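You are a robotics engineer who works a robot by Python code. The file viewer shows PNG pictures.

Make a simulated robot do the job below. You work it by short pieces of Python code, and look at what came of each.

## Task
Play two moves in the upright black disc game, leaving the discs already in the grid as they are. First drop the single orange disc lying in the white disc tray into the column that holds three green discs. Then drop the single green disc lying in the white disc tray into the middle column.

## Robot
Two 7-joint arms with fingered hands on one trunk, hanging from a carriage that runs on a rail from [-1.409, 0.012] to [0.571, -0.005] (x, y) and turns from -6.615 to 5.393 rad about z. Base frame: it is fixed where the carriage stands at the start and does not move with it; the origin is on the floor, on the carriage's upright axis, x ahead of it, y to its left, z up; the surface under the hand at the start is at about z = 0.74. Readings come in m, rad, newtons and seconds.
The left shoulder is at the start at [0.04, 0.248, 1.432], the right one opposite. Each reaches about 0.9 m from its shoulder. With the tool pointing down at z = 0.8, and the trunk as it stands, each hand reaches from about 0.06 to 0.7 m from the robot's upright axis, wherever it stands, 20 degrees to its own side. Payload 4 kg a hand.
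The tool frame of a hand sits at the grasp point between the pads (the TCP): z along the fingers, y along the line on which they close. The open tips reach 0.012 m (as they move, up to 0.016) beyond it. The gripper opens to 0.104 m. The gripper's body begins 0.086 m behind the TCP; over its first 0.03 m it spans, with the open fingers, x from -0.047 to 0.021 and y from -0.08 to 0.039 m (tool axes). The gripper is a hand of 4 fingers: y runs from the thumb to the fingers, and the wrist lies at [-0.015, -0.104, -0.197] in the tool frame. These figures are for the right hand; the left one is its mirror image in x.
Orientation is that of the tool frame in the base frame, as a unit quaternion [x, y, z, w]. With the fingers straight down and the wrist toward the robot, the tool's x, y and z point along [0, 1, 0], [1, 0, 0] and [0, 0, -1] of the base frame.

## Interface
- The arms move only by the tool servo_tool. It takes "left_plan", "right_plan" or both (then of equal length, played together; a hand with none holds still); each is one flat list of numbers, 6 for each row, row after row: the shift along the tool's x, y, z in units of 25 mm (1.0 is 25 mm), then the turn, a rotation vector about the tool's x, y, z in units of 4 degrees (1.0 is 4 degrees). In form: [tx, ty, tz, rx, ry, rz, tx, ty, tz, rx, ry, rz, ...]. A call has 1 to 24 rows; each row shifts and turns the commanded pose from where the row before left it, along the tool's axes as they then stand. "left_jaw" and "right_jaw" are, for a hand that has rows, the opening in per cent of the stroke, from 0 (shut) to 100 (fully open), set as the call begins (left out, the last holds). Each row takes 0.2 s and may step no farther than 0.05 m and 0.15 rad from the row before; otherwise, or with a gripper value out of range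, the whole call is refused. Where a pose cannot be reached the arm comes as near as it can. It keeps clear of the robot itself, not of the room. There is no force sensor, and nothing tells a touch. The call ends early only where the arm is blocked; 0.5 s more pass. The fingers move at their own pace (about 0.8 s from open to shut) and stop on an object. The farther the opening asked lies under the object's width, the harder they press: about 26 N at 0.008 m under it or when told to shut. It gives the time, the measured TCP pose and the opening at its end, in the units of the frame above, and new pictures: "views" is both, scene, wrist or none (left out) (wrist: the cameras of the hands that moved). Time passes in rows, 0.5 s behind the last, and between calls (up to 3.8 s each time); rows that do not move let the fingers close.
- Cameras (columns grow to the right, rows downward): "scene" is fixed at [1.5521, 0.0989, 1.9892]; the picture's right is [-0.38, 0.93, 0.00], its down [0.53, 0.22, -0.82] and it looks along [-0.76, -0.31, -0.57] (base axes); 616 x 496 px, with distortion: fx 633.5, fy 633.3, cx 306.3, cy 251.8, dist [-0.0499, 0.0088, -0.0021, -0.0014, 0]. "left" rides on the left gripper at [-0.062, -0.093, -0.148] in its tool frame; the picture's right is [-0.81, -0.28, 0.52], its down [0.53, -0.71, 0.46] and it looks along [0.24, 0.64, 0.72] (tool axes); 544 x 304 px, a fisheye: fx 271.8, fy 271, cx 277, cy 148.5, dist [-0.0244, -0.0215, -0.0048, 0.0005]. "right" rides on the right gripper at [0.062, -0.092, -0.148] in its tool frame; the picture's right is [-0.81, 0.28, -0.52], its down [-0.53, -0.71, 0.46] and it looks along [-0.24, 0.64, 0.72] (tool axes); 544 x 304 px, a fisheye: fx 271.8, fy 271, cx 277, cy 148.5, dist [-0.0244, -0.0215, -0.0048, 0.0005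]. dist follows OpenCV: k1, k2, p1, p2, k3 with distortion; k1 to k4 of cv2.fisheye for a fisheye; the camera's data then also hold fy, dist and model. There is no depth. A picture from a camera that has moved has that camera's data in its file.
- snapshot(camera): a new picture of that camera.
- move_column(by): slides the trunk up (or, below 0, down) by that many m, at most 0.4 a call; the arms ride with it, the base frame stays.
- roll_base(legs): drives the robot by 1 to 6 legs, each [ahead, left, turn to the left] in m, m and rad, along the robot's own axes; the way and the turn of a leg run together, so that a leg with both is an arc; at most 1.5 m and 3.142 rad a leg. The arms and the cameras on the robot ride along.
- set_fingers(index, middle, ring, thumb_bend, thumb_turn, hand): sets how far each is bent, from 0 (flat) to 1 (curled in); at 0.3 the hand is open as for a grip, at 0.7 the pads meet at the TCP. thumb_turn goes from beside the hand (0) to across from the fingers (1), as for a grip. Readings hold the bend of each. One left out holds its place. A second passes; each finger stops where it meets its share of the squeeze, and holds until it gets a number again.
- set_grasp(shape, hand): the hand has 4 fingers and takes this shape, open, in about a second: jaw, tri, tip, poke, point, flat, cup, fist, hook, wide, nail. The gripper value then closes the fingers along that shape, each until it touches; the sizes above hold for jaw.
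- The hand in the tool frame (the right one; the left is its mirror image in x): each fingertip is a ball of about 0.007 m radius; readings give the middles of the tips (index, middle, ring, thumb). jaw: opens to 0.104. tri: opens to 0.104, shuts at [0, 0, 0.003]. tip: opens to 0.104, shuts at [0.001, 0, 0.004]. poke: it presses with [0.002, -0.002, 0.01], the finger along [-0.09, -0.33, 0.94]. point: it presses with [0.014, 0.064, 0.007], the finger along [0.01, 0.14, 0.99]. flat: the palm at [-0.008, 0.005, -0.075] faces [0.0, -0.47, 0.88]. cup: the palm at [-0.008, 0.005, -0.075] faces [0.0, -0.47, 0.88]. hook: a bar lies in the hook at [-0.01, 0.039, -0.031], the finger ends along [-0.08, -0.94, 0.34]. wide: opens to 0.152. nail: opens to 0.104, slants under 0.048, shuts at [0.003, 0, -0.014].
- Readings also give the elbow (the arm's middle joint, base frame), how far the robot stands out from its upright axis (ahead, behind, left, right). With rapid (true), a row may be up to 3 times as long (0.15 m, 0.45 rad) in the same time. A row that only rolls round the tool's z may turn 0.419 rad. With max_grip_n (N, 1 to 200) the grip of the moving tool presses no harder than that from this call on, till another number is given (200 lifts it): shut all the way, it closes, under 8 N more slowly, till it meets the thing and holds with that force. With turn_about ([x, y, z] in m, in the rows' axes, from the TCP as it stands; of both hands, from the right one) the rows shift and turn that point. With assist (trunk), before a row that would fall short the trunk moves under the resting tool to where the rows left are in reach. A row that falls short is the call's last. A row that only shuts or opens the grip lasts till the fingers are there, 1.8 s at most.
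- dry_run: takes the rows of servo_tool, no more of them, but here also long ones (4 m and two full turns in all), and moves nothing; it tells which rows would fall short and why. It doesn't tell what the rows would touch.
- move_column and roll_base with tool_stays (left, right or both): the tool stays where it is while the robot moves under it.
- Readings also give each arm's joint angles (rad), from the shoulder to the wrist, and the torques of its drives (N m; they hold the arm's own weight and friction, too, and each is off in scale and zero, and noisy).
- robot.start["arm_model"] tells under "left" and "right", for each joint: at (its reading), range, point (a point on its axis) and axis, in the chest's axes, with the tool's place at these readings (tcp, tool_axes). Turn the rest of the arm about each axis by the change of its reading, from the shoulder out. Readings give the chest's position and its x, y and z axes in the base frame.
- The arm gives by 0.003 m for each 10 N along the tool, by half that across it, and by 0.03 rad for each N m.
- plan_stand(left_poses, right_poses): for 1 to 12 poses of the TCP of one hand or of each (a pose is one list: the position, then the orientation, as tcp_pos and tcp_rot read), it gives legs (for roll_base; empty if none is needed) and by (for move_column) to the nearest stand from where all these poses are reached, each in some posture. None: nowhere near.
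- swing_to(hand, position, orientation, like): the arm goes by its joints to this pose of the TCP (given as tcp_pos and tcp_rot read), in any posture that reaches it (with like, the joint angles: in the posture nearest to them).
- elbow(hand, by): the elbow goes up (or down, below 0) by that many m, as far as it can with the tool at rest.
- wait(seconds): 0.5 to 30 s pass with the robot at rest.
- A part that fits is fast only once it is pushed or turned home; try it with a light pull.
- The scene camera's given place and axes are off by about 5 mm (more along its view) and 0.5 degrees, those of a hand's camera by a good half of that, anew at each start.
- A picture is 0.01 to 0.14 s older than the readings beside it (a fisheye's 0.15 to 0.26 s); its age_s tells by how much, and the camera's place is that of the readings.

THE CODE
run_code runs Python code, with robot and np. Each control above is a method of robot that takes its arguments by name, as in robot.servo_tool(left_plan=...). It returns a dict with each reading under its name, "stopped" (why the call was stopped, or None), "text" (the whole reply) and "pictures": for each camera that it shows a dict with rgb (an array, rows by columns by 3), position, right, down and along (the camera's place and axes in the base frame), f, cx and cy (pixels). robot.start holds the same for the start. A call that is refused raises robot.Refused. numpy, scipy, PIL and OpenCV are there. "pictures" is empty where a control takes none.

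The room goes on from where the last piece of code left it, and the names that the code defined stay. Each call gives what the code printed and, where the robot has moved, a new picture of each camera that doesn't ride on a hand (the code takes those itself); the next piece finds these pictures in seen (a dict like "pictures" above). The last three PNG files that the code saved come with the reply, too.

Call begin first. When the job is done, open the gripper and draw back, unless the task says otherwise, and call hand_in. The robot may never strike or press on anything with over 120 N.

Request:
begin()

```text
The code runs in /workdir/runs/start0.
t: 0.0
left_tcp_pos: [0.6386, 0.4014, 1.3212]
left_tcp_rot: [0.707, 0.707, -0.001, -0.001]
left_finger_gap: 0.1037
left_shape: jaw
left_bend: [0.3, 0.3, 0.3, 0.3, 0.97]
left_fingertips: [[-0.0058, 0.0576, 0.0028], [0.011, 0.0593, 0.0045], [0.0291, 0.0605, 0.0004], [-0.0003, -0.0591, 0.0024]]
left_joint angles: [0.963, 0.806, -0.379, 1.532, 0.852, -1.581, 0.23]
left_joint torques: [18.47, 6.37, 5.02, 4.74, -0.32, 0.9, 0.0]
left_elbow: [0.2467, 0.4762, 1.3219]
right_tcp_pos: [0.3315, -0.4614, 1.2555]
right_tcp_rot: [0.707, 0.707, 0.001, 0.0]
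right_finger_gap: 0.1035
right_shape: jaw
right_bend: [0.3, 0.3, 0.3, 0.3, 0.97]
right_fingertips: [[0.0061, 0.0581, 0.0033], [-0.0113, 0.0586, 0.0043], [-0.0276, 0.0593, 0.0005], [0.0004, -0.059, 0.0014]]
right_joint angles: [-0.478, 0.756, 0.988, 2.419, 1.164, -1.641, 0.113]
right_joint torques: [2.92, 14.8, 4.22, 3.41, -0.08, 0.75, -0.12]
right_elbow: [-0.0483, -0.49, 1.2333]
trunk travel left (down, up): [-0.554, 0.209]
robot x, y, heading: [0.0037, -0.001, -0.007]
stands out: [0.716, 0.126, 0.552, 0.567]
chest position: [-0.0004, -0.0001, 1.4318]
chest axes: [[1.0, 0.0, 0.0], [0.0, 1.0, 0.0], [0.0, 0.0, 1.0]]
at 0 s; pictures: scene
```

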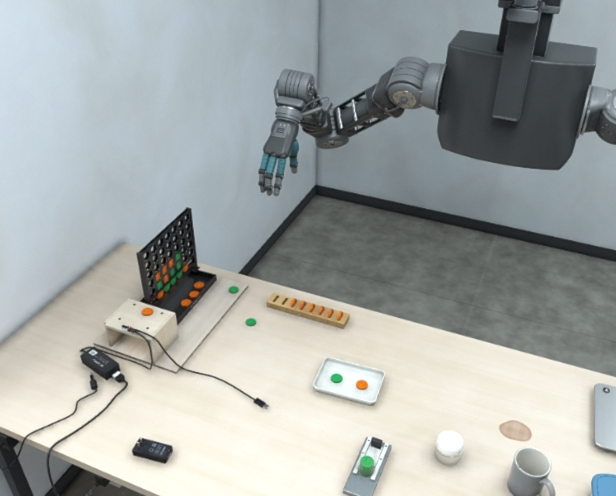

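```python
from PIL import Image
import cv2
print(robot.start.keys())
p=robot.start['pictures']['scene']
print({k:v for k,v in p.items() if k!='rgb'})
im=Image.fromarray(p['rgb'])
im.crop((70,190,400,420)).resize((1320,920),Image.LANCZOS).save('a.png')
print(robot.start['arm_model'])
r=robot.snapshot(camera='right'); print(r['text']); Image.fromarray(r['pictures']['right']['rgb']).resize((1088,608),Image.LANCZOS).save('b.png')
print({k:v for k,v in r['pictures']['right'].items() if k!='rgb'})
r=robot.snapshot(camera='left'); Image.fromarray(r['pictures']['left']['rgb']).resize((1088,608),Image.LANCZOS).save('c.png')
```

```text
dict_keys(['stopped', 'text', 't', 'left_tcp_pos', 'left_tcp_rot', 'left_finger_gap', 'left_shape', 'left_bend', 'left_fingertips', 'left_joint angles', 'left_joint torques', 'left_elbow', 'right_tcp_pos', 'right_tcp_rot', 'right_finger_gap', 'right_shape', 'right_bend', 'right_fingertips', 'right_joint angles', 'right_joint torques', 'right_elbow', 'trunk travel left (down, up)', 'robot x, y, heading', 'stands out', 'chest position', 'chest axes', 'pictures', 'arm_model'])
{'position': array([1.5521, 0.0989, 1.9892]), 'right': array([-0.379 ,  0.9254,  0.    ]), 'down': array([ 0.532 ,  0.2179, -0.8183]), 'along': array([-0.7572, -0.3101, -0.5748]), 'f': 633.5, 'cx': 306.3, 'cy': 251.8, 'fy': 633.3, 'dist': array([-0.0499,  0.0088, -0.0021, -0.0014,  0.    ]), 'model': 'radial', 'age_s': 0.082}
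{'left': {'at': [0.96272, 0.80547, -0.37926, 1.53292, 0.85102, -1.58162, 0.23108], 'range': [[-1.15192, 2.96706], [-0.40143, 2.56563], [-2.56563, 2.56563], [0.03491, 2.51327], [-2.86234, 2.86234], [-2.00713, 2.00713], [-3.00197, 3.00197]], 'point': [[0.04, 0.1765, 0.0], [0.04, 0.2483, 0.0], [0.0953, 0.3185, -0.0385], [0.2475, 0.4744, -0.1096], [0.3509, 0.4711, -0.0557], [0.5351, 0.4163, 0.0864], [0.5682, 0.4163, 0.0425]], 'axis': [[0.0, -1.0, 0.0], [0.5713, 0.0, 0.8207], [-0.5685, -0.7212, 0.3958], [0.3383, -0.6435, -0.6866], [-0.7708, 0.2291, -0.5944], [-0.1829, -0.9734, -0.1379], [-0.6019, 0.0, 0.7986]], 'slides': [False, False, False, False, False, False, False], 'tcp': [0.6396, 0.4013, -0.1108], 'tool_axes': [[0.0, 1.0, 0.0], [1.0, 0.0, 0.0001], [0.0001, 0.0, -1.0]]}, 'right': {'at': [-0.47892, 0.75573, 0.98751, 2.41955, 1.16344, -1.64131, 0.11362], 'range': [[-1.15192, 2.96706], [-0.40143, 2.56563], [-2.56563, 2.56563], [0.03491, 2.51327], [-2.86234, 2.86234], [-2.00713, 2.00713], [-3.00197, 3.00197]], 'point': [[0.04, -0.1765, 0.0], [0.04, -0.2483, 0.0], [0.0074, -0.315, -0.0629], [-0.0457, -0.4895, -0.2017], [0.0491, -0.5047, -0.1356], [0.2282, -0.4777, 0.0204], [0.2613, -0.4777, -0.0235]], 'axis': [[0.0, -1.0, 0.0], [-0.8875, 0.0, 0.4608], [-0.3354, -0.6858, -0.6459], [-0.5666, -0.4009, 0.7199], [0.7491, 0.1132, 0.6527], [0.0906, -0.9935, 0.0683], [0.6018, 0.0, -0.7987]], 'slides': [False, False, False, False, False, False, False], 'tcp': [0.3326, -0.4627, -0.1768], 'tool_axes': [[0.0, 1.0, -0.0001], [1.0, 0.0, -0.0001], [-0.0001, -0.0001, -1.0]]}}
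taken
{'position': array([ 0.24  , -0.4007,  1.403 ]), 'right': array([ 0.2739, -0.8114,  0.5163]), 'down': array([-0.714 , -0.5313, -0.4561]), 'along': array([ 0.6443, -0.2437, -0.7249]), 'f': 271.8, 'cx': 277.0, 'cy': 148.5, 'fy': 271.0, 'dist': array([-0.0244, -0.0215, -0.0048,  0.0005]), 'model': 'fisheye', 'age_s': 0.181}
at 0 s; pictures: a.png, b.png, c.png
```

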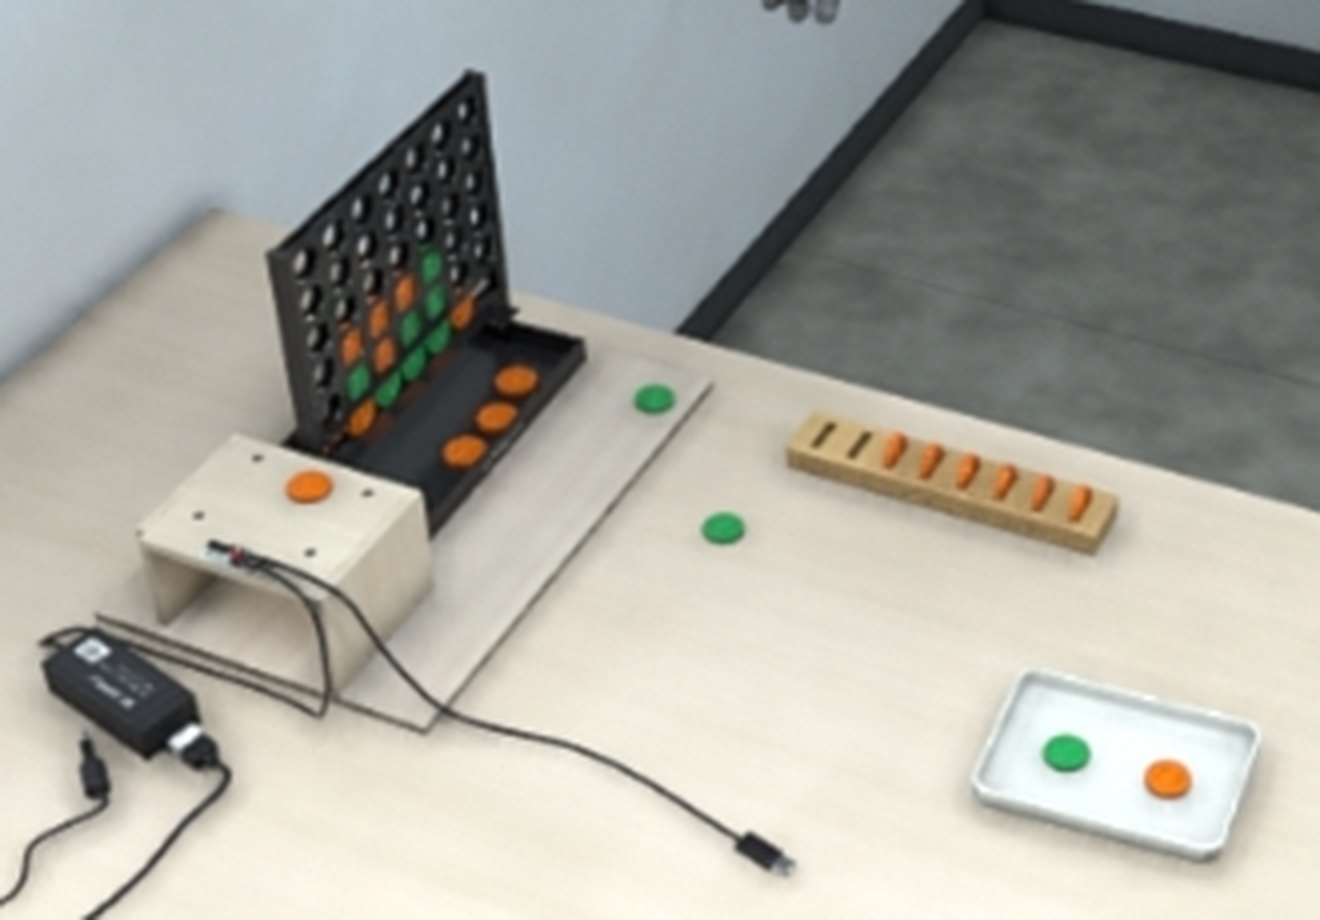

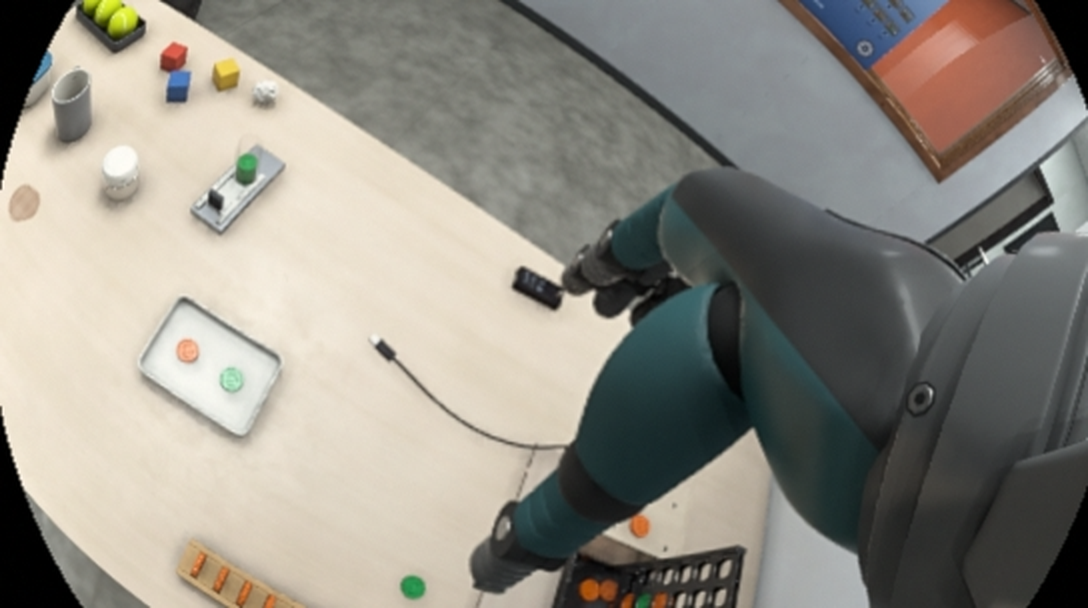

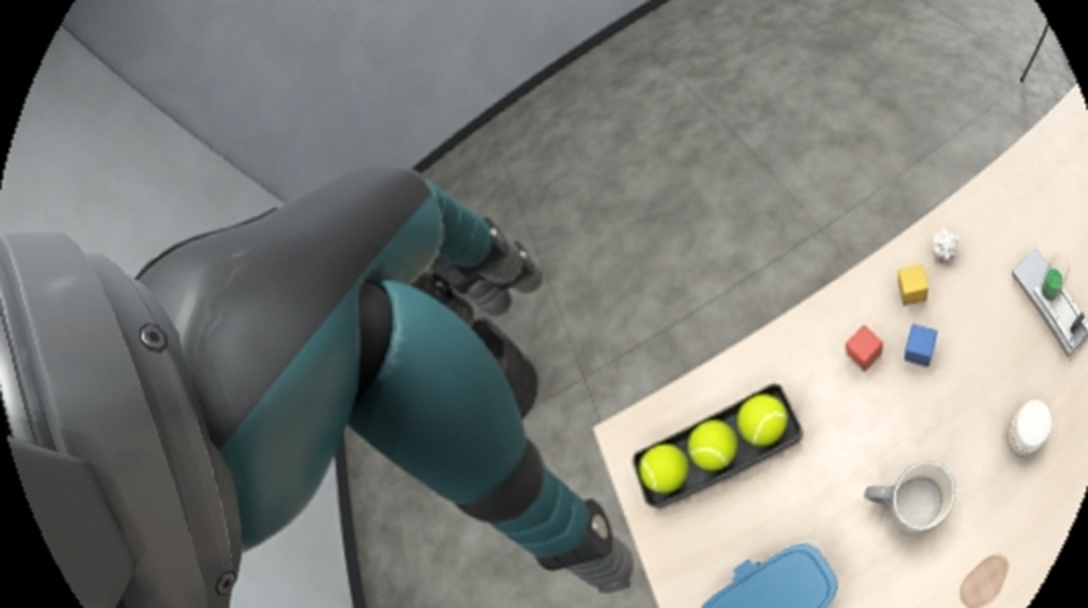

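```python
from scipy.spatial.transform import Rotation as Rot
np.set_printoptions(precision=4,suppress=True,linewidth=150)
def KM(p): return np.array([[p['f'],0,p['cx']],[0,p['fy'],p['cy']],[0,0,1.]])
def RM(p):
    M=np.array([p['right'],p['down'],p['along']]).T
    u,s,vt=np.linalg.svd(M); return u@vt
def ray(p,uv):
    a=np.array(uv,float).reshape(-1,1,2)
    if p['model']=='fisheye': n=cv2.fisheye.undistortPoints(a,KM(p),np.array(p['dist']))
    else: n=cv2.undistortPoints(a,KM(p),np.array(p['dist']))
    n=n.reshape(-1,2); d=np.c_[n,np.ones(len(n))]@RM(p).T
    d/=np.linalg.norm(d,axis=1,keepdims=True)
    return d[0] if np.ndim(uv)==1 else d
def onz(p,uv,z):
    d=ray(p,uv); o=np.array(p['position'])
    return o+d*((z-o[2])/d[...,2])[...,None] if d.ndim>1 else o+d*(z-o[2])/d[2]
def proj(p,X):
    X=np.array(X,float); one=X.ndim==1
    c=(X.reshape(-1,3)-p['position'])@RM(p)
    if p['model']=='fisheye':
        r=np.hypot(c[:,0],c[:,1]); th=np.arctan2(r,c[:,2]); k=p['dist']
        td=th*(1+k[0]*th**2+k[1]*th**4+k[2]*th**6+k[3]*th**8)
        uv=np.c_[p['f']*td*c[:,0]/r+p['cx'],p['fy']*td*c[:,1]/r+p['cy']]
    else:
        uv=cv2.projectPoints(c,np.zeros(3),np.zeros(3),KM(p),np.array(p['dist']))[0].reshape(-1,2)
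    return uv[0] if one else uv
def tri(obs):
    A=np.zeros((3,3));b=np.zeros(3)
    for p,uv in obs:
        d=ray(p,uv);M=np.eye(3)-np.outer(d,d);A+=M;b+=M@p['position']
    X=np.linalg.solve(A,b)
    return X,[np.round(proj(p,X)-uv,1) for p,uv in obs]
S0=robot.start['pictures']['scene']
R0=robot.snapshot(camera='right')['pictures']['right']
def c2s(x,y): return (70+(x+.5)/4-.5,190+(y+.5)/4-.5)
print('orange',tri([(S0,c2s(1167,778)),(R0,(93.7,175))]))
print('green',tri([(S0,c2s(1066,752)),(R0,(115.7,189.5))]))
print('green loose',tri([(S0,c2s(723,528)),(R0,(206,293.5))]))
print('orange on box',tri([(S0,c2s(309,486)),(R0,(319.5,262.5))]))
print('grid top corner',tri([(S0,c2s(272,252)),(R0,(371,274))]))
for n,q in dict(gl=(300,450),gr=(505,320),tr=(583,355),b1=(425,732),b2=(712,384),b3=(97,617),tc=(215,210)).items(): print(n,onz(S0,c2s(*q),0.75))
for z in (0.9,0.92,0.94,0.96): print(z,onz(S0,c2s(272,252),z),onz(S0,c2s(475,72),z))
```

```text
orange (array([ 0.4223, -0.2055,  0.7472]), [array([ 0.4, -0.1]), array([0.4, 0.1])])
green (array([ 0.4257, -0.2752,  0.7473]), [array([ 0.4, -0. ]), array([0.4, 0.1])])
green loose (array([ 0.3084, -0.5874,  0.7451]), [array([0.5, 0.2]), array([0.6, 0.1])])
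orange on box (array([ 0.482 , -0.8141,  0.8467]), [array([0.9, 0.7]), array([1.1, 0.2])])
grid top corner (array([ 0.4362, -0.8471,  1.0056]), [array([0.8, 1. ]), array([1.5, 0.2])])
gl [ 0.3564 -0.9261  0.75  ]
gr [ 0.151  -0.8656  0.75  ]
tr [ 0.1681 -0.7836  0.75  ]
b1 [ 0.5751 -0.6793  0.75  ]
b2 [ 0.1625 -0.6708  0.75  ]
b3 [ 0.5686 -0.9539  0.75  ]
tc [ 0.1078 -1.182   0.75  ]
0.9 [ 0.313  -0.9539  0.9   ] [ 0.0297 -0.9481  0.9   ]
0.92 [ 0.3358 -0.9346  0.92  ] [ 0.0576 -0.9289  0.92  ]
0.94 [ 0.3585 -0.9152  0.94  ] [ 0.0856 -0.9097  0.94  ]
0.96 [ 0.3813 -0.8959  0.96  ] [ 0.1135 -0.8904  0.96  ]
at 0 s; pictures: none, as the robot has not moved
```

```python
ST={'r':robot.start}
def upd(r):
    ST['r']=r
    if r.get('stopped'): print('STOPPED:',r['stopped'])
    return r
def pose(h='right'):
    r=ST['r']; return np.array(r[h+'_tcp_pos']),Rot.from_quat(r[h+'_tcp_rot'])
RD=Rot.from_matrix(np.array([[0,1,0],[1,0,0],[0,0,-1.]]).T)
def rows_to(p0,R0_,p1,R1,step=0.03,ang=0.1,nmin=1):
    rv=(R0_.inv()*R1).as_rotvec()
    n=max(nmin,int(np.ceil(np.linalg.norm(p1-p0)/step)),int(np.ceil(np.linalg.norm(rv)/ang)))
    rows=[];R=R0_
    for i in range(n):
        d=R.inv().apply((p1-p0)/n)
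        rows.append(list(d/0.025)+list(np.degrees(rv/n)/4))
        R=R*Rot.from_rotvec(rv/n)
    return rows
def flat(rows): return [float(x) for r in rows for x in r]
def show(r=None,h='right'):
    r=r or ST['r']
    print('t',r['t'],'pos',np.array(r[h+'_tcp_pos']),'rot(vs down, deg)',np.degrees((Rot.from_quat(r[h+'_tcp_rot'])*RD.inv()).as_rotvec()).round(2),'gap',r[h+'_finger_gap'],'q',r[h+'_joint angles'],'elbow',r[h+'_elbow'])
def go(p1,R1=None,h='right',step=0.03,ang=0.1,nmin=1,**kw):
    p0,R0_=pose(h); R1=R0_ if R1 is None else R1
    rows=rows_to(p0,R0_,np.array(p1,float),R1,step,ang,nmin)
    for i in range(0,len(rows),24):
        r=upd(robot.servo_tool(**{h+'_plan':flat(rows[i:i+24])},**kw))
        if r['stopped']: print(r['text']); break
    show(r,h); return r
def dry(way,h='right'):
    p0,R0_=pose(h); rows=[]
    for p1,R1 in way:
        rows+=rows_to(p0,R0_,np.array(p1,float),R1,0.12,0.4); p0,R0_=np.array(p1,float),R1
    r=robot.dry_run(**{h+'_plan':flat(rows)}); print(len(rows),r['text']); return r
def snap(c='right',fn=None,s=2):
    p=robot.snapshot(camera=c)['pictures'][c]
    if fn: 
        im=Image.fromarray(p['rgb']); im.resize((im.width*s,im.height*s),Image.LANCZOS).save(fn)
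    return p
def crop(p,box,s,fn):
    im=Image.fromarray(p['rgb']).crop(box); im.resize((im.width*s,im.height*s),Image.BICUBIC).save(fn)
for sh in ('tip','nail'):
    r=upd(robot.set_grasp(shape=sh,hand='right')); print(sh,r['right_fingertips'],r['right_bend'],r['right_finger_gap'])
    for j in (45,28):
        r=upd(robot.servo_tool(right_plan=[0]*18,right_jaw=j)); print(j,r['right_fingertips'],r['right_bend'],r['right_finger_gap'])
    snap('right',sh+'.png')
RI=Rot.from_euler('x',-90,degrees=True)*RD
dry([([0.3,-0.6,1.15],RD),([0.3,-0.7,1.12],RI),([0.28,-0.85,1.03],RI)])
```

```text
tip [[0.0009, 0.0583, 0.003], [-0.0088, -0.0039, -0.043], [-0.025, -0.0069, -0.0503], [0.0004, -0.059, 0.0014]] [0.31, 0.9, 0.92, 0.3, 0.97] 0.103
45 [[-0.0005, 0.0299, 0.0034], [-0.0096, -0.0036, -0.0468], [-0.0258, -0.0073, -0.0548], [0.0, -0.0304, 0.0034]] [0.52, 0.93, 0.95, 0.52, 1.0] 0.047
28 [[-0.0003, 0.022, 0.0035], [-0.0096, -0.0036, -0.0468], [-0.0251, -0.0065, -0.0559], [0.0005, -0.0216, 0.0032]] [0.58, 0.93, 0.95, 0.6, 1.0] 0.0275
nail [[0.0001, 0.0572, 0.0038], [-0.0096, -0.0036, -0.0468], [-0.0251, -0.0065, -0.0559], [-0.0004, -0.0582, 0.0019]] [0.31, 0.93, 0.95, 0.3, 0.97] 0.1025
45 [[0.0006, 0.0307, -0.0145], [-0.0096, -0.0036, -0.0468], [-0.0251, -0.0065, -0.0559], [0.0002, -0.0308, -0.0156]] [0.61, 0.93, 0.95, 0.39, 1.0] 0.0463
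28 [[0.0013, 0.0219, -0.0141], [-0.0096, -0.0036, -0.0468], [-0.0254, -0.006, -0.0542], [0.0015, -0.0223, -0.0146]] [0.71, 0.93, 0.95, 0.5, 1.0] 0.0286
8 every row is in reach
right fingertips at the last pose, as now bent (base frame): [[0.303, -0.838, 1.029], [0.277, -0.805, 1.04], [0.274, -0.797, 1.056], [0.259, -0.837, 1.029]]
at 8 s; pictures: scene, tip.png, nail.png
```

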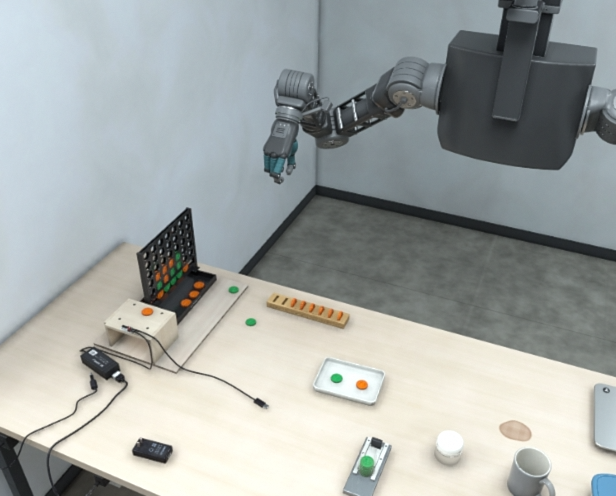

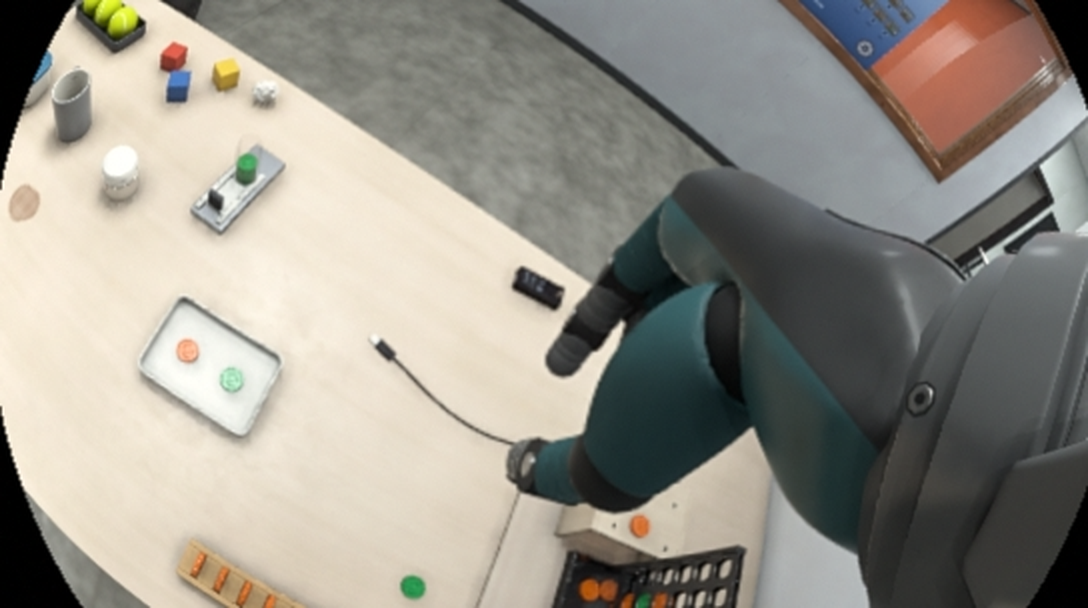

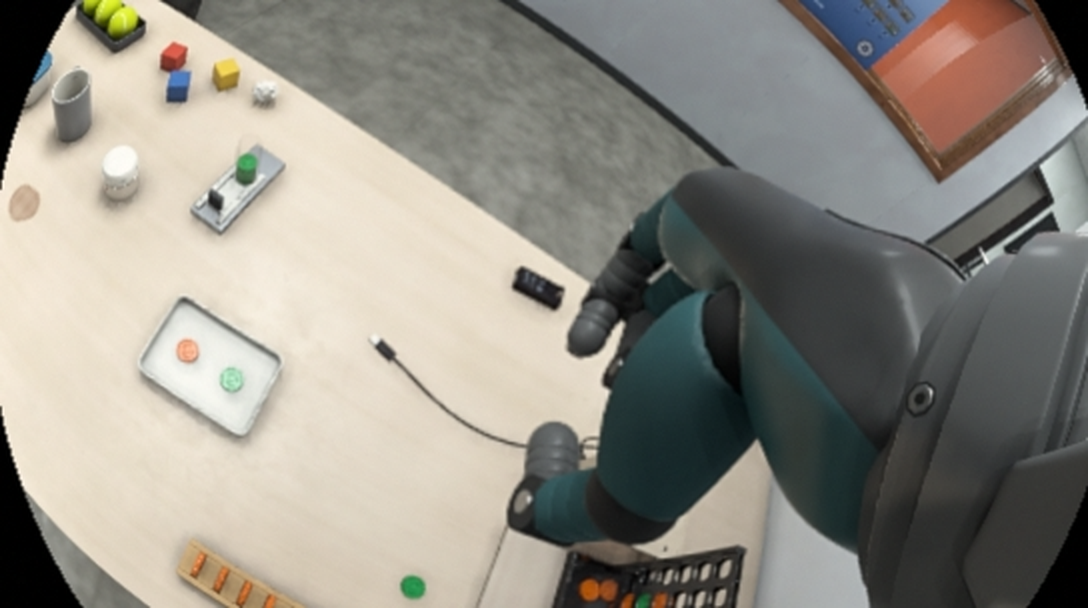

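```python
r=upd(robot.set_grasp(shape='tip',hand='right'))
go([0.28,-0.6,1.18],Rot.from_euler('x',-45,degrees=True)*RD,right_jaw=30)
V1=snap('right','a.png')
go([0.26,-0.72,1.10],Rot.from_euler('x',-70,degrees=True)*RD)
V2=snap('right','b.png')
```

```text
t 11.3 pos [ 0.2811 -0.6023  1.1802] rot(vs down, deg) [-44.97   0.08   0.08] gap 0.0287 q [-0.836, 0.449, 0.913, 2.473, 0.365, -1.127, -0.351] elbow [-0.1561, -0.4091, 1.2297]
t 12.8 pos [ 0.2604 -0.7184  1.1001] rot(vs down, deg) [-69.9    0.17  -0.26] gap 0.0297 q [-0.728, 0.278, 0.773, 2.065, -0.232, -0.527, -0.415] elbow [-0.1446, -0.3584, 1.1878]
at 13 s; pictures: scene, a.png, b.png
```

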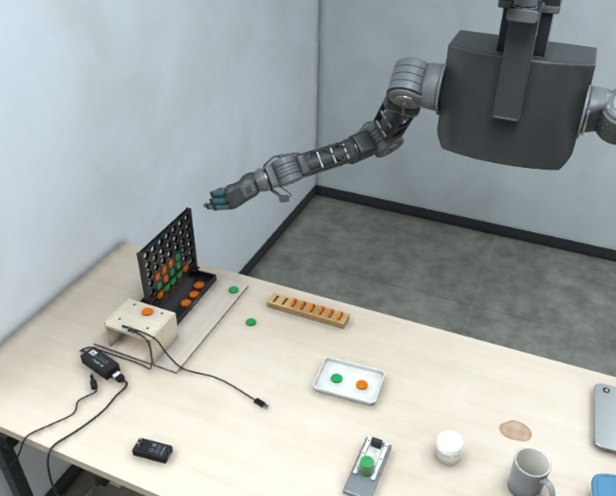

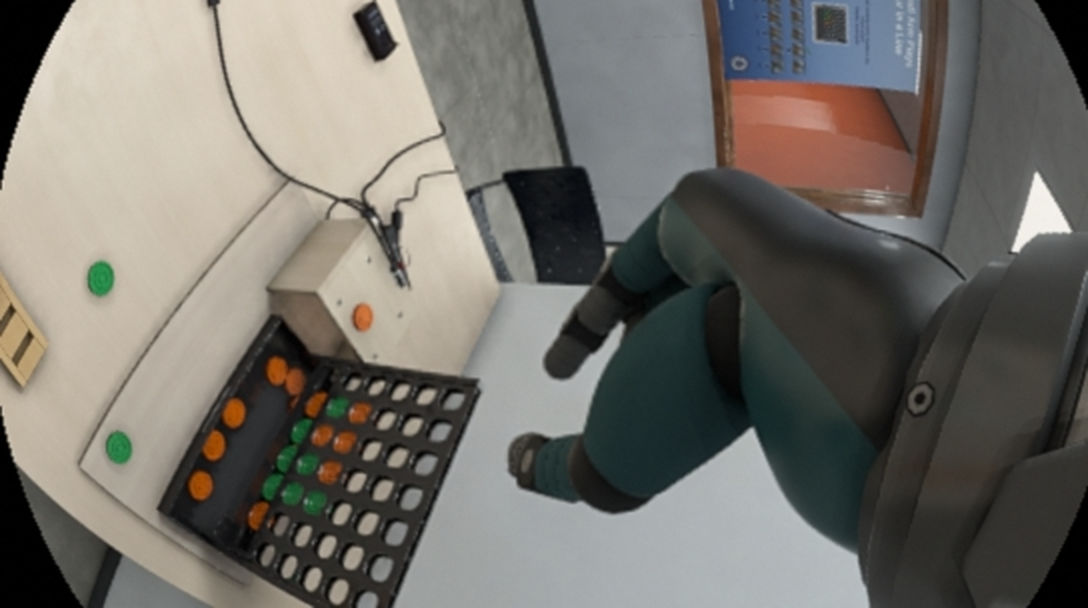

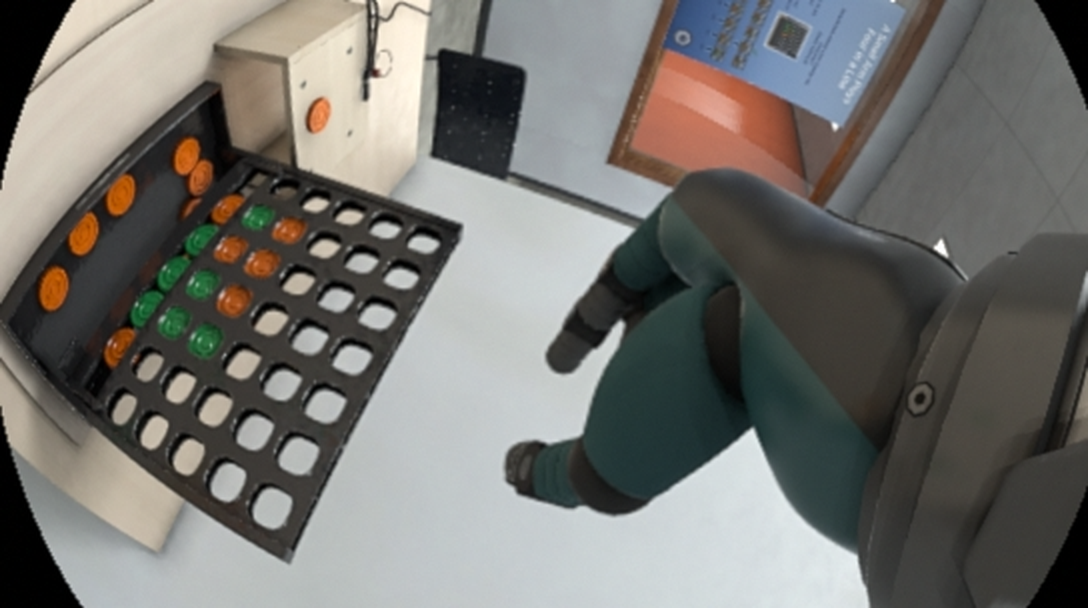

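```python
p,R=pose()
CAMT=R.inv().apply(V2['position']-p); CAMR=R.inv().as_matrix()@RM(V2); print(CAMT,CAMR)
def Rx(a,b=0,c=0): return Rot.from_euler('z',c,degrees=True)*Rot.from_euler('y',b,degrees=True)*Rot.from_euler('x',a,degrees=True)*RD
def fakecam(p,R):
    M=R.as_matrix()@CAMR; q=dict(V2); q.update(position=p+R.apply(CAMT),right=M[:,0],down=M[:,1],along=M[:,2]); return q
for a,b in ((0,0),(-15,0),(-25,0),(-15,10),(-25,15)):
    R=Rx(a,b); C=np.array([0.17,-0.84,1.24]); p=C-R.apply(CAMT)
    print(a,b,p,proj(fakecam(p,R),[[0.17,-0.85,1],[0.3,-0.85,1],[0.43,-0.85,1]]).round().tolist())
    dry([([0.26,-0.75,1.15],Rx(-45)),(p,R)])
```

```text
[ 0.0629 -0.0945 -0.1481] [[-0.8098 -0.5338 -0.2435]
 [ 0.2762 -0.7129  0.6446]
 [-0.5177  0.4547  0.7247]]
0 0 [ 0.2645 -0.9029  1.0919] [[136.0, 287.0], [196.0, 170.0], [243.0, 94.0]]
4 right hand would fall short: row 4 (row 4: the arm is stretched; short by 0.009 m and 0.052 rad; the last pose is in reach with the trunk moved by -0.15 m; with assist the robot looks for a place from which the rows are in reach)
right fingertips at the last pose, as now bent (base frame): [[0.288, -0.904, 1.089], [0.261, -0.913, 1.14], [0.258, -0.929, 1.148], [0.242, -0.904, 1.09]]
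-15 0 [ 0.2645 -0.9391  1.1132] [[73.0, 246.0], [145.0, 134.0], [205.0, 65.0]]
4 every row is in reach
right fingertips at the last pose, as now bent (base frame): [[0.288, -0.941, 1.111], [0.261, -0.936, 1.162], [0.258, -0.95, 1.174], [0.242, -0.941, 1.112]]
-25 0 [ 0.2645 -0.9596  1.1324] [[37.0, 214.0], [116.0, 105.0], [183.0, 42.0]]
4 every row is in reach
right fingertips at the last pose, as now bent (base frame): [[0.288, -0.962, 1.13], [0.261, -0.948, 1.18], [0.258, -0.96, 1.194], [0.242, -0.962, 1.131]]
-15 10 [ 0.2411 -0.9391  1.0987] [[96.0, 206.0], [177.0, 97.0], [240.0, 32.0]]
4 every row is in reach
right fingertips at the last pose, as now bent (base frame): [[0.263, -0.941, 1.092], [0.246, -0.936, 1.148], [0.245, -0.95, 1.16], [0.218, -0.941, 1.101]]
-25 15 [ 0.2334 -0.9596  1.1116] [[75.0, 155.0], [170.0, 56.0], [243.0, -0.0]]
4 every row is in reach
right fingertips at the last pose, as now bent (base frame): [[0.255, -0.962, 1.104], [0.242, -0.949, 1.159], [0.243, -0.96, 1.173], [0.211, -0.962, 1.116]]
at 13 s; pictures: scene
```

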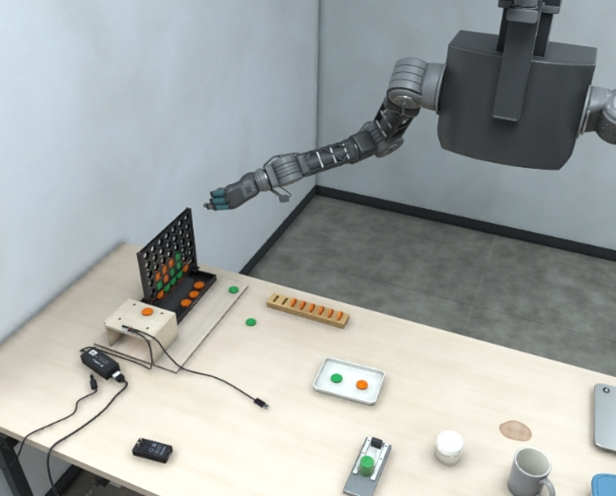

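```python
h=lambda x,y:((x+.5)/2-.5,(y+.5)/2-.5)
print(tri([(V1,h(478,381)),(V2,h(461,226)),(S0,c2s(272,252))]))
print(tri([(V2,h(291,560)),(S0,c2s(477,72))]))
print(tri([(V1,h(454,401)),(V2,h(424,241))]))
print(tri([(V1,h(381,568)),(V2,h(298,454))]))
go([0.26,-0.76,1.16],Rx(-40))
R=Rx(-15,5); C=np.array([0.18,-0.845,1.23]); go(C-R.apply(CAMT),R)
V3=snap('right','a.png')
```

```text
(array([ 0.4396, -0.8446,  1.0043]), [array([0.7, 1.5]), array([2.3, 1.4]), array([0.9, 2.3])])
(array([ 0.1786, -0.8439,  1.0067]), [array([0.1, 0.2]), array([0. , 0.1])])
(array([ 0.4236, -0.8562,  0.978 ]), [array([-0.1, -0.2]), array([0.1, 0.4])])
(array([ 0.2422, -0.8651,  0.9744]), [array([0.1, 0.7]), array([ 0. , -1.1])])
t 14.6 pos [ 0.2602 -0.7605  1.1602] rot(vs down, deg) [-40.46   0.08   0.08] gap 0.0297 q [-0.876, 0.627, 1.121, 1.965, 0.822, -0.887, -0.66] elbow [-0.141, -0.4609, 1.2629]
t 16.9 pos [ 0.2634 -0.9375  1.0985] rot(vs down, deg) [-15.94   4.88   0.73] gap 0.0297 q [0.192, 1.278, 0.335, 0.328, 1.491, -1.079, -1.492] elbow [0.0827, -0.5642, 1.3558]
at 17 s; pictures: scene, a.png
```

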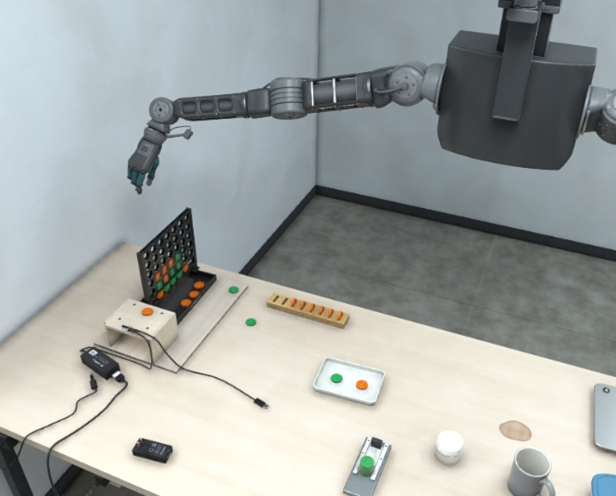

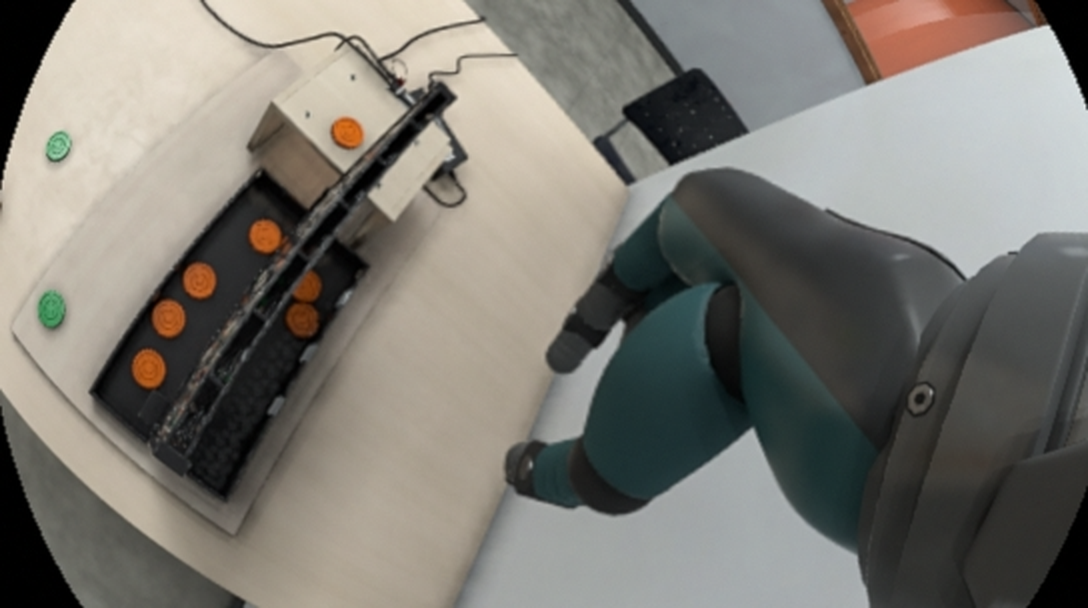

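```python
from PIL import ImageDraw
def rect(p,O,U,V,ur,vr,res=0.00025,gam=1.0,grid=0.01,fn=None):
    us=np.arange(ur[0],ur[1],res); vs=np.arange(vr[1],vr[0],-res)
    uu,vv=np.meshgrid(us,vs)
    X=np.array(O)+uu[...,None]*np.array(U)+vv[...,None]*np.array(V)
    uv=proj(p,X.reshape(-1,3)).reshape(len(vs),len(us),2).astype(np.float32)
    img=cv2.remap(p['rgb'],uv[...,0],uv[...,1],cv2.INTER_CUBIC)
    img=(255*(img/255.)**gam).astype(np.uint8)
    im=Image.fromarray(img); d=ImageDraw.Draw(im)
    if grid:
        for u in np.arange(np.ceil(ur[0]/grid)*grid,ur[1],grid):
            x=(u-ur[0])/res; d.line([x,0,x,8],fill=(255,255,0)); d.text((x-12,10),'%d'%round(u*1000),fill=(255,255,0))
            for v in np.arange(np.ceil(vr[0]/grid)*grid,vr[1],grid):
                y=(vr[1]-v)/res; d.point([(x,y),(x+1,y),(x-1,y),(x,y+1),(x,y-1)],fill=(0,255,255))
        for v in np.arange(np.ceil(vr[0]/grid)*grid,vr[1],grid):
            y=(vr[1]-v)/res; d.line([0,y,8,y],fill=(255,255,0)); d.text((10,y-5),'%d'%round(v*1000),fill=(255,255,0))
    if fn: im.save(fn)
    return im
def vstack(ims,fn):
    W=max(i.width for i in ims); o=Image.new('RGB',(W,sum(i.height for i in ims))); y=0
    for i in ims: o.paste(i,(0,y)); y+=i.height
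    o.save(fn)
def hstack(ims,fn=None):
    H=max(i.height for i in ims); o=Image.new('RGB',(sum(i.width for i in ims),H)); x=0
    for i in ims: o.paste(i,(x,0)); x+=i.width
    if fn:o.save(fn)
    return o
X_,Y_,Z_=np.eye(3)
vstack([rect(v,[0,0,1.005],X_,Y_,(0.15,0.47),(-0.89,-0.81),gam=0.55) for v in (V3,V1)],'a.png')
rect(V2,[0,-0.847,0],X_,Z_,(0.15,0.47),(0.76,1.03),res=0.0003,gam=0.7,fn='b.png')
print(V3['position'])
```

```text
[ 0.1821 -0.8369  1.2305]
at 17 s; pictures: a.png, b.png
```

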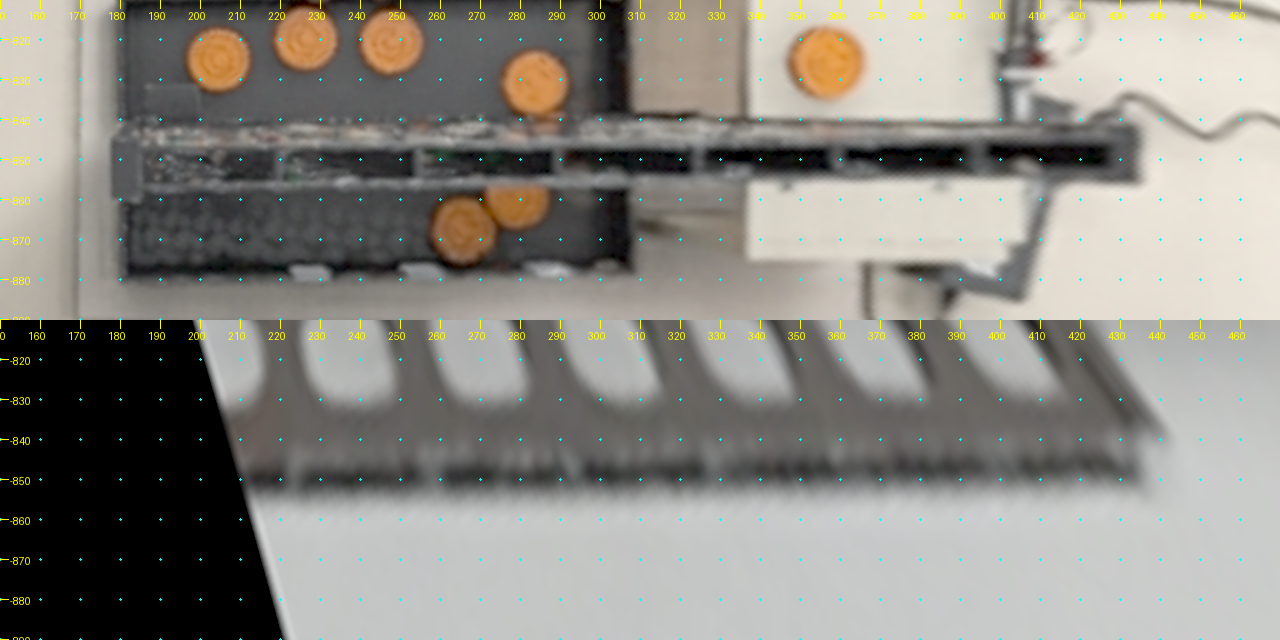

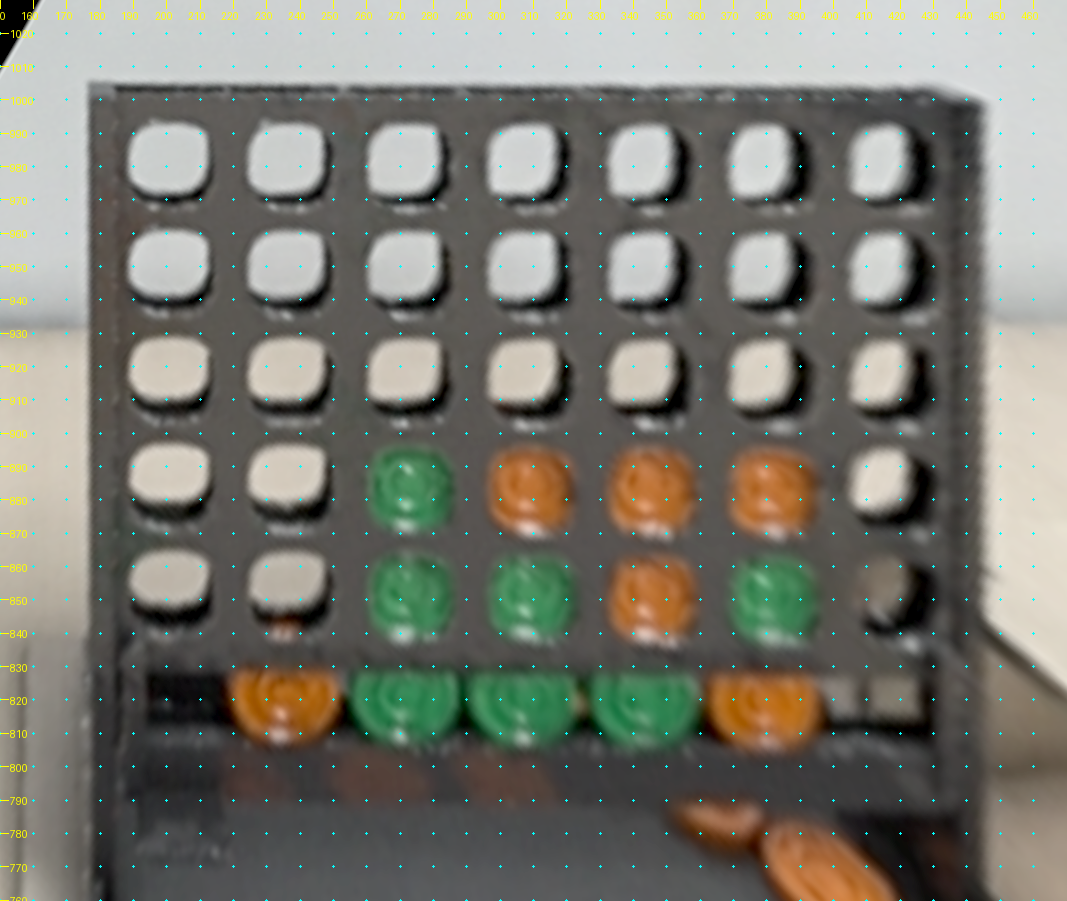

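```python
VIEWS={}
def view(name,fn=None):
    r=upd(robot.wait(seconds=0.6)); p=snap('right',fn); P,R=pose(); p['tcp']=P; p['rot']=R; p['tips']=np.array(r['right_fingertips']); p['q']=np.array(r['right_joint angles']); p['chest']=np.array(r['chest position']); VIEWS[name]=p
    print(name,'camT',R.inv().apply(p['position']-P),'dR',np.degrees(Rot.from_matrix((R.inv().as_matrix()@RM(p))@CAMR.T).as_rotvec()).round(2),'tcp',P)
    return p
view('t0')
r=upd(robot.move_column(by=-0.12,tool_stays='right')); show(); print(r['chest position'])
view('t1')
R=Rx(-12,5)
for i,C in enumerate(([0.20,-0.851,1.17],[0.22,-0.851,1.13])):
    go(np.array(C)-R.apply(CAMT),R,step=0.02); view('t%d'%(i+2),'ab'[i]+'.png')
vstack([rect(VIEWS[v],[0,0,1.005],X_,Y_,(0.17,0.37),(-0.87,-0.83),res=0.00015,gam=0.55) for v in ('t1','t2','t3')],'c.png')
```

```text
t0 camT [ 0.0633 -0.0917 -0.1496] dR [0.   0.04 0.12] tcp [ 0.264  -0.9385  1.0964]
t 20.1 pos [ 0.2652 -0.9376  1.0978] rot(vs down, deg) [-15.94   4.88   0.73] gap 0.0297 q [-0.339, 1.388, 0.85, 0.593, 1.471, -1.237, -1.265] elbow [0.045, -0.5744, 1.2713]
[0.0, -0.0008, 1.3133]
t1 camT [ 0.061  -0.094  -0.1487] dR [-0.04  0.19  0.13] tcp [ 0.2652 -0.9377  1.0974]
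t 22.1 pos [ 0.2743 -0.9413  1.0609] rot(vs down, deg) [-13.73   4.63   0.57] gap 0.0297 q [0.698, 1.379, -0.045, 0.223, 1.403, -1.216, -1.456] elbow [0.1069, -0.5635, 1.2844]
t2 camT [ 0.061  -0.0924 -0.1481] dR [0.01 0.13 0.12] tcp [ 0.2743 -0.9413  1.0613]
t 23.3 pos [ 0.2777 -0.9398  1.0511] rot(vs down, deg) [-13.9    4.63   0.81] gap 0.0297 q [0.801, 1.356, -0.087, 0.175, 1.349, -1.203, -1.484] elbow [0.1121, -0.5639, 1.2874]
t3 camT [ 0.0605 -0.0927 -0.1487] dR [-0.11  0.12  0.2 ] tcp [ 0.2781 -0.9397  1.0512]
at 24 s; pictures: scene, a.png, b.png, c.png
```

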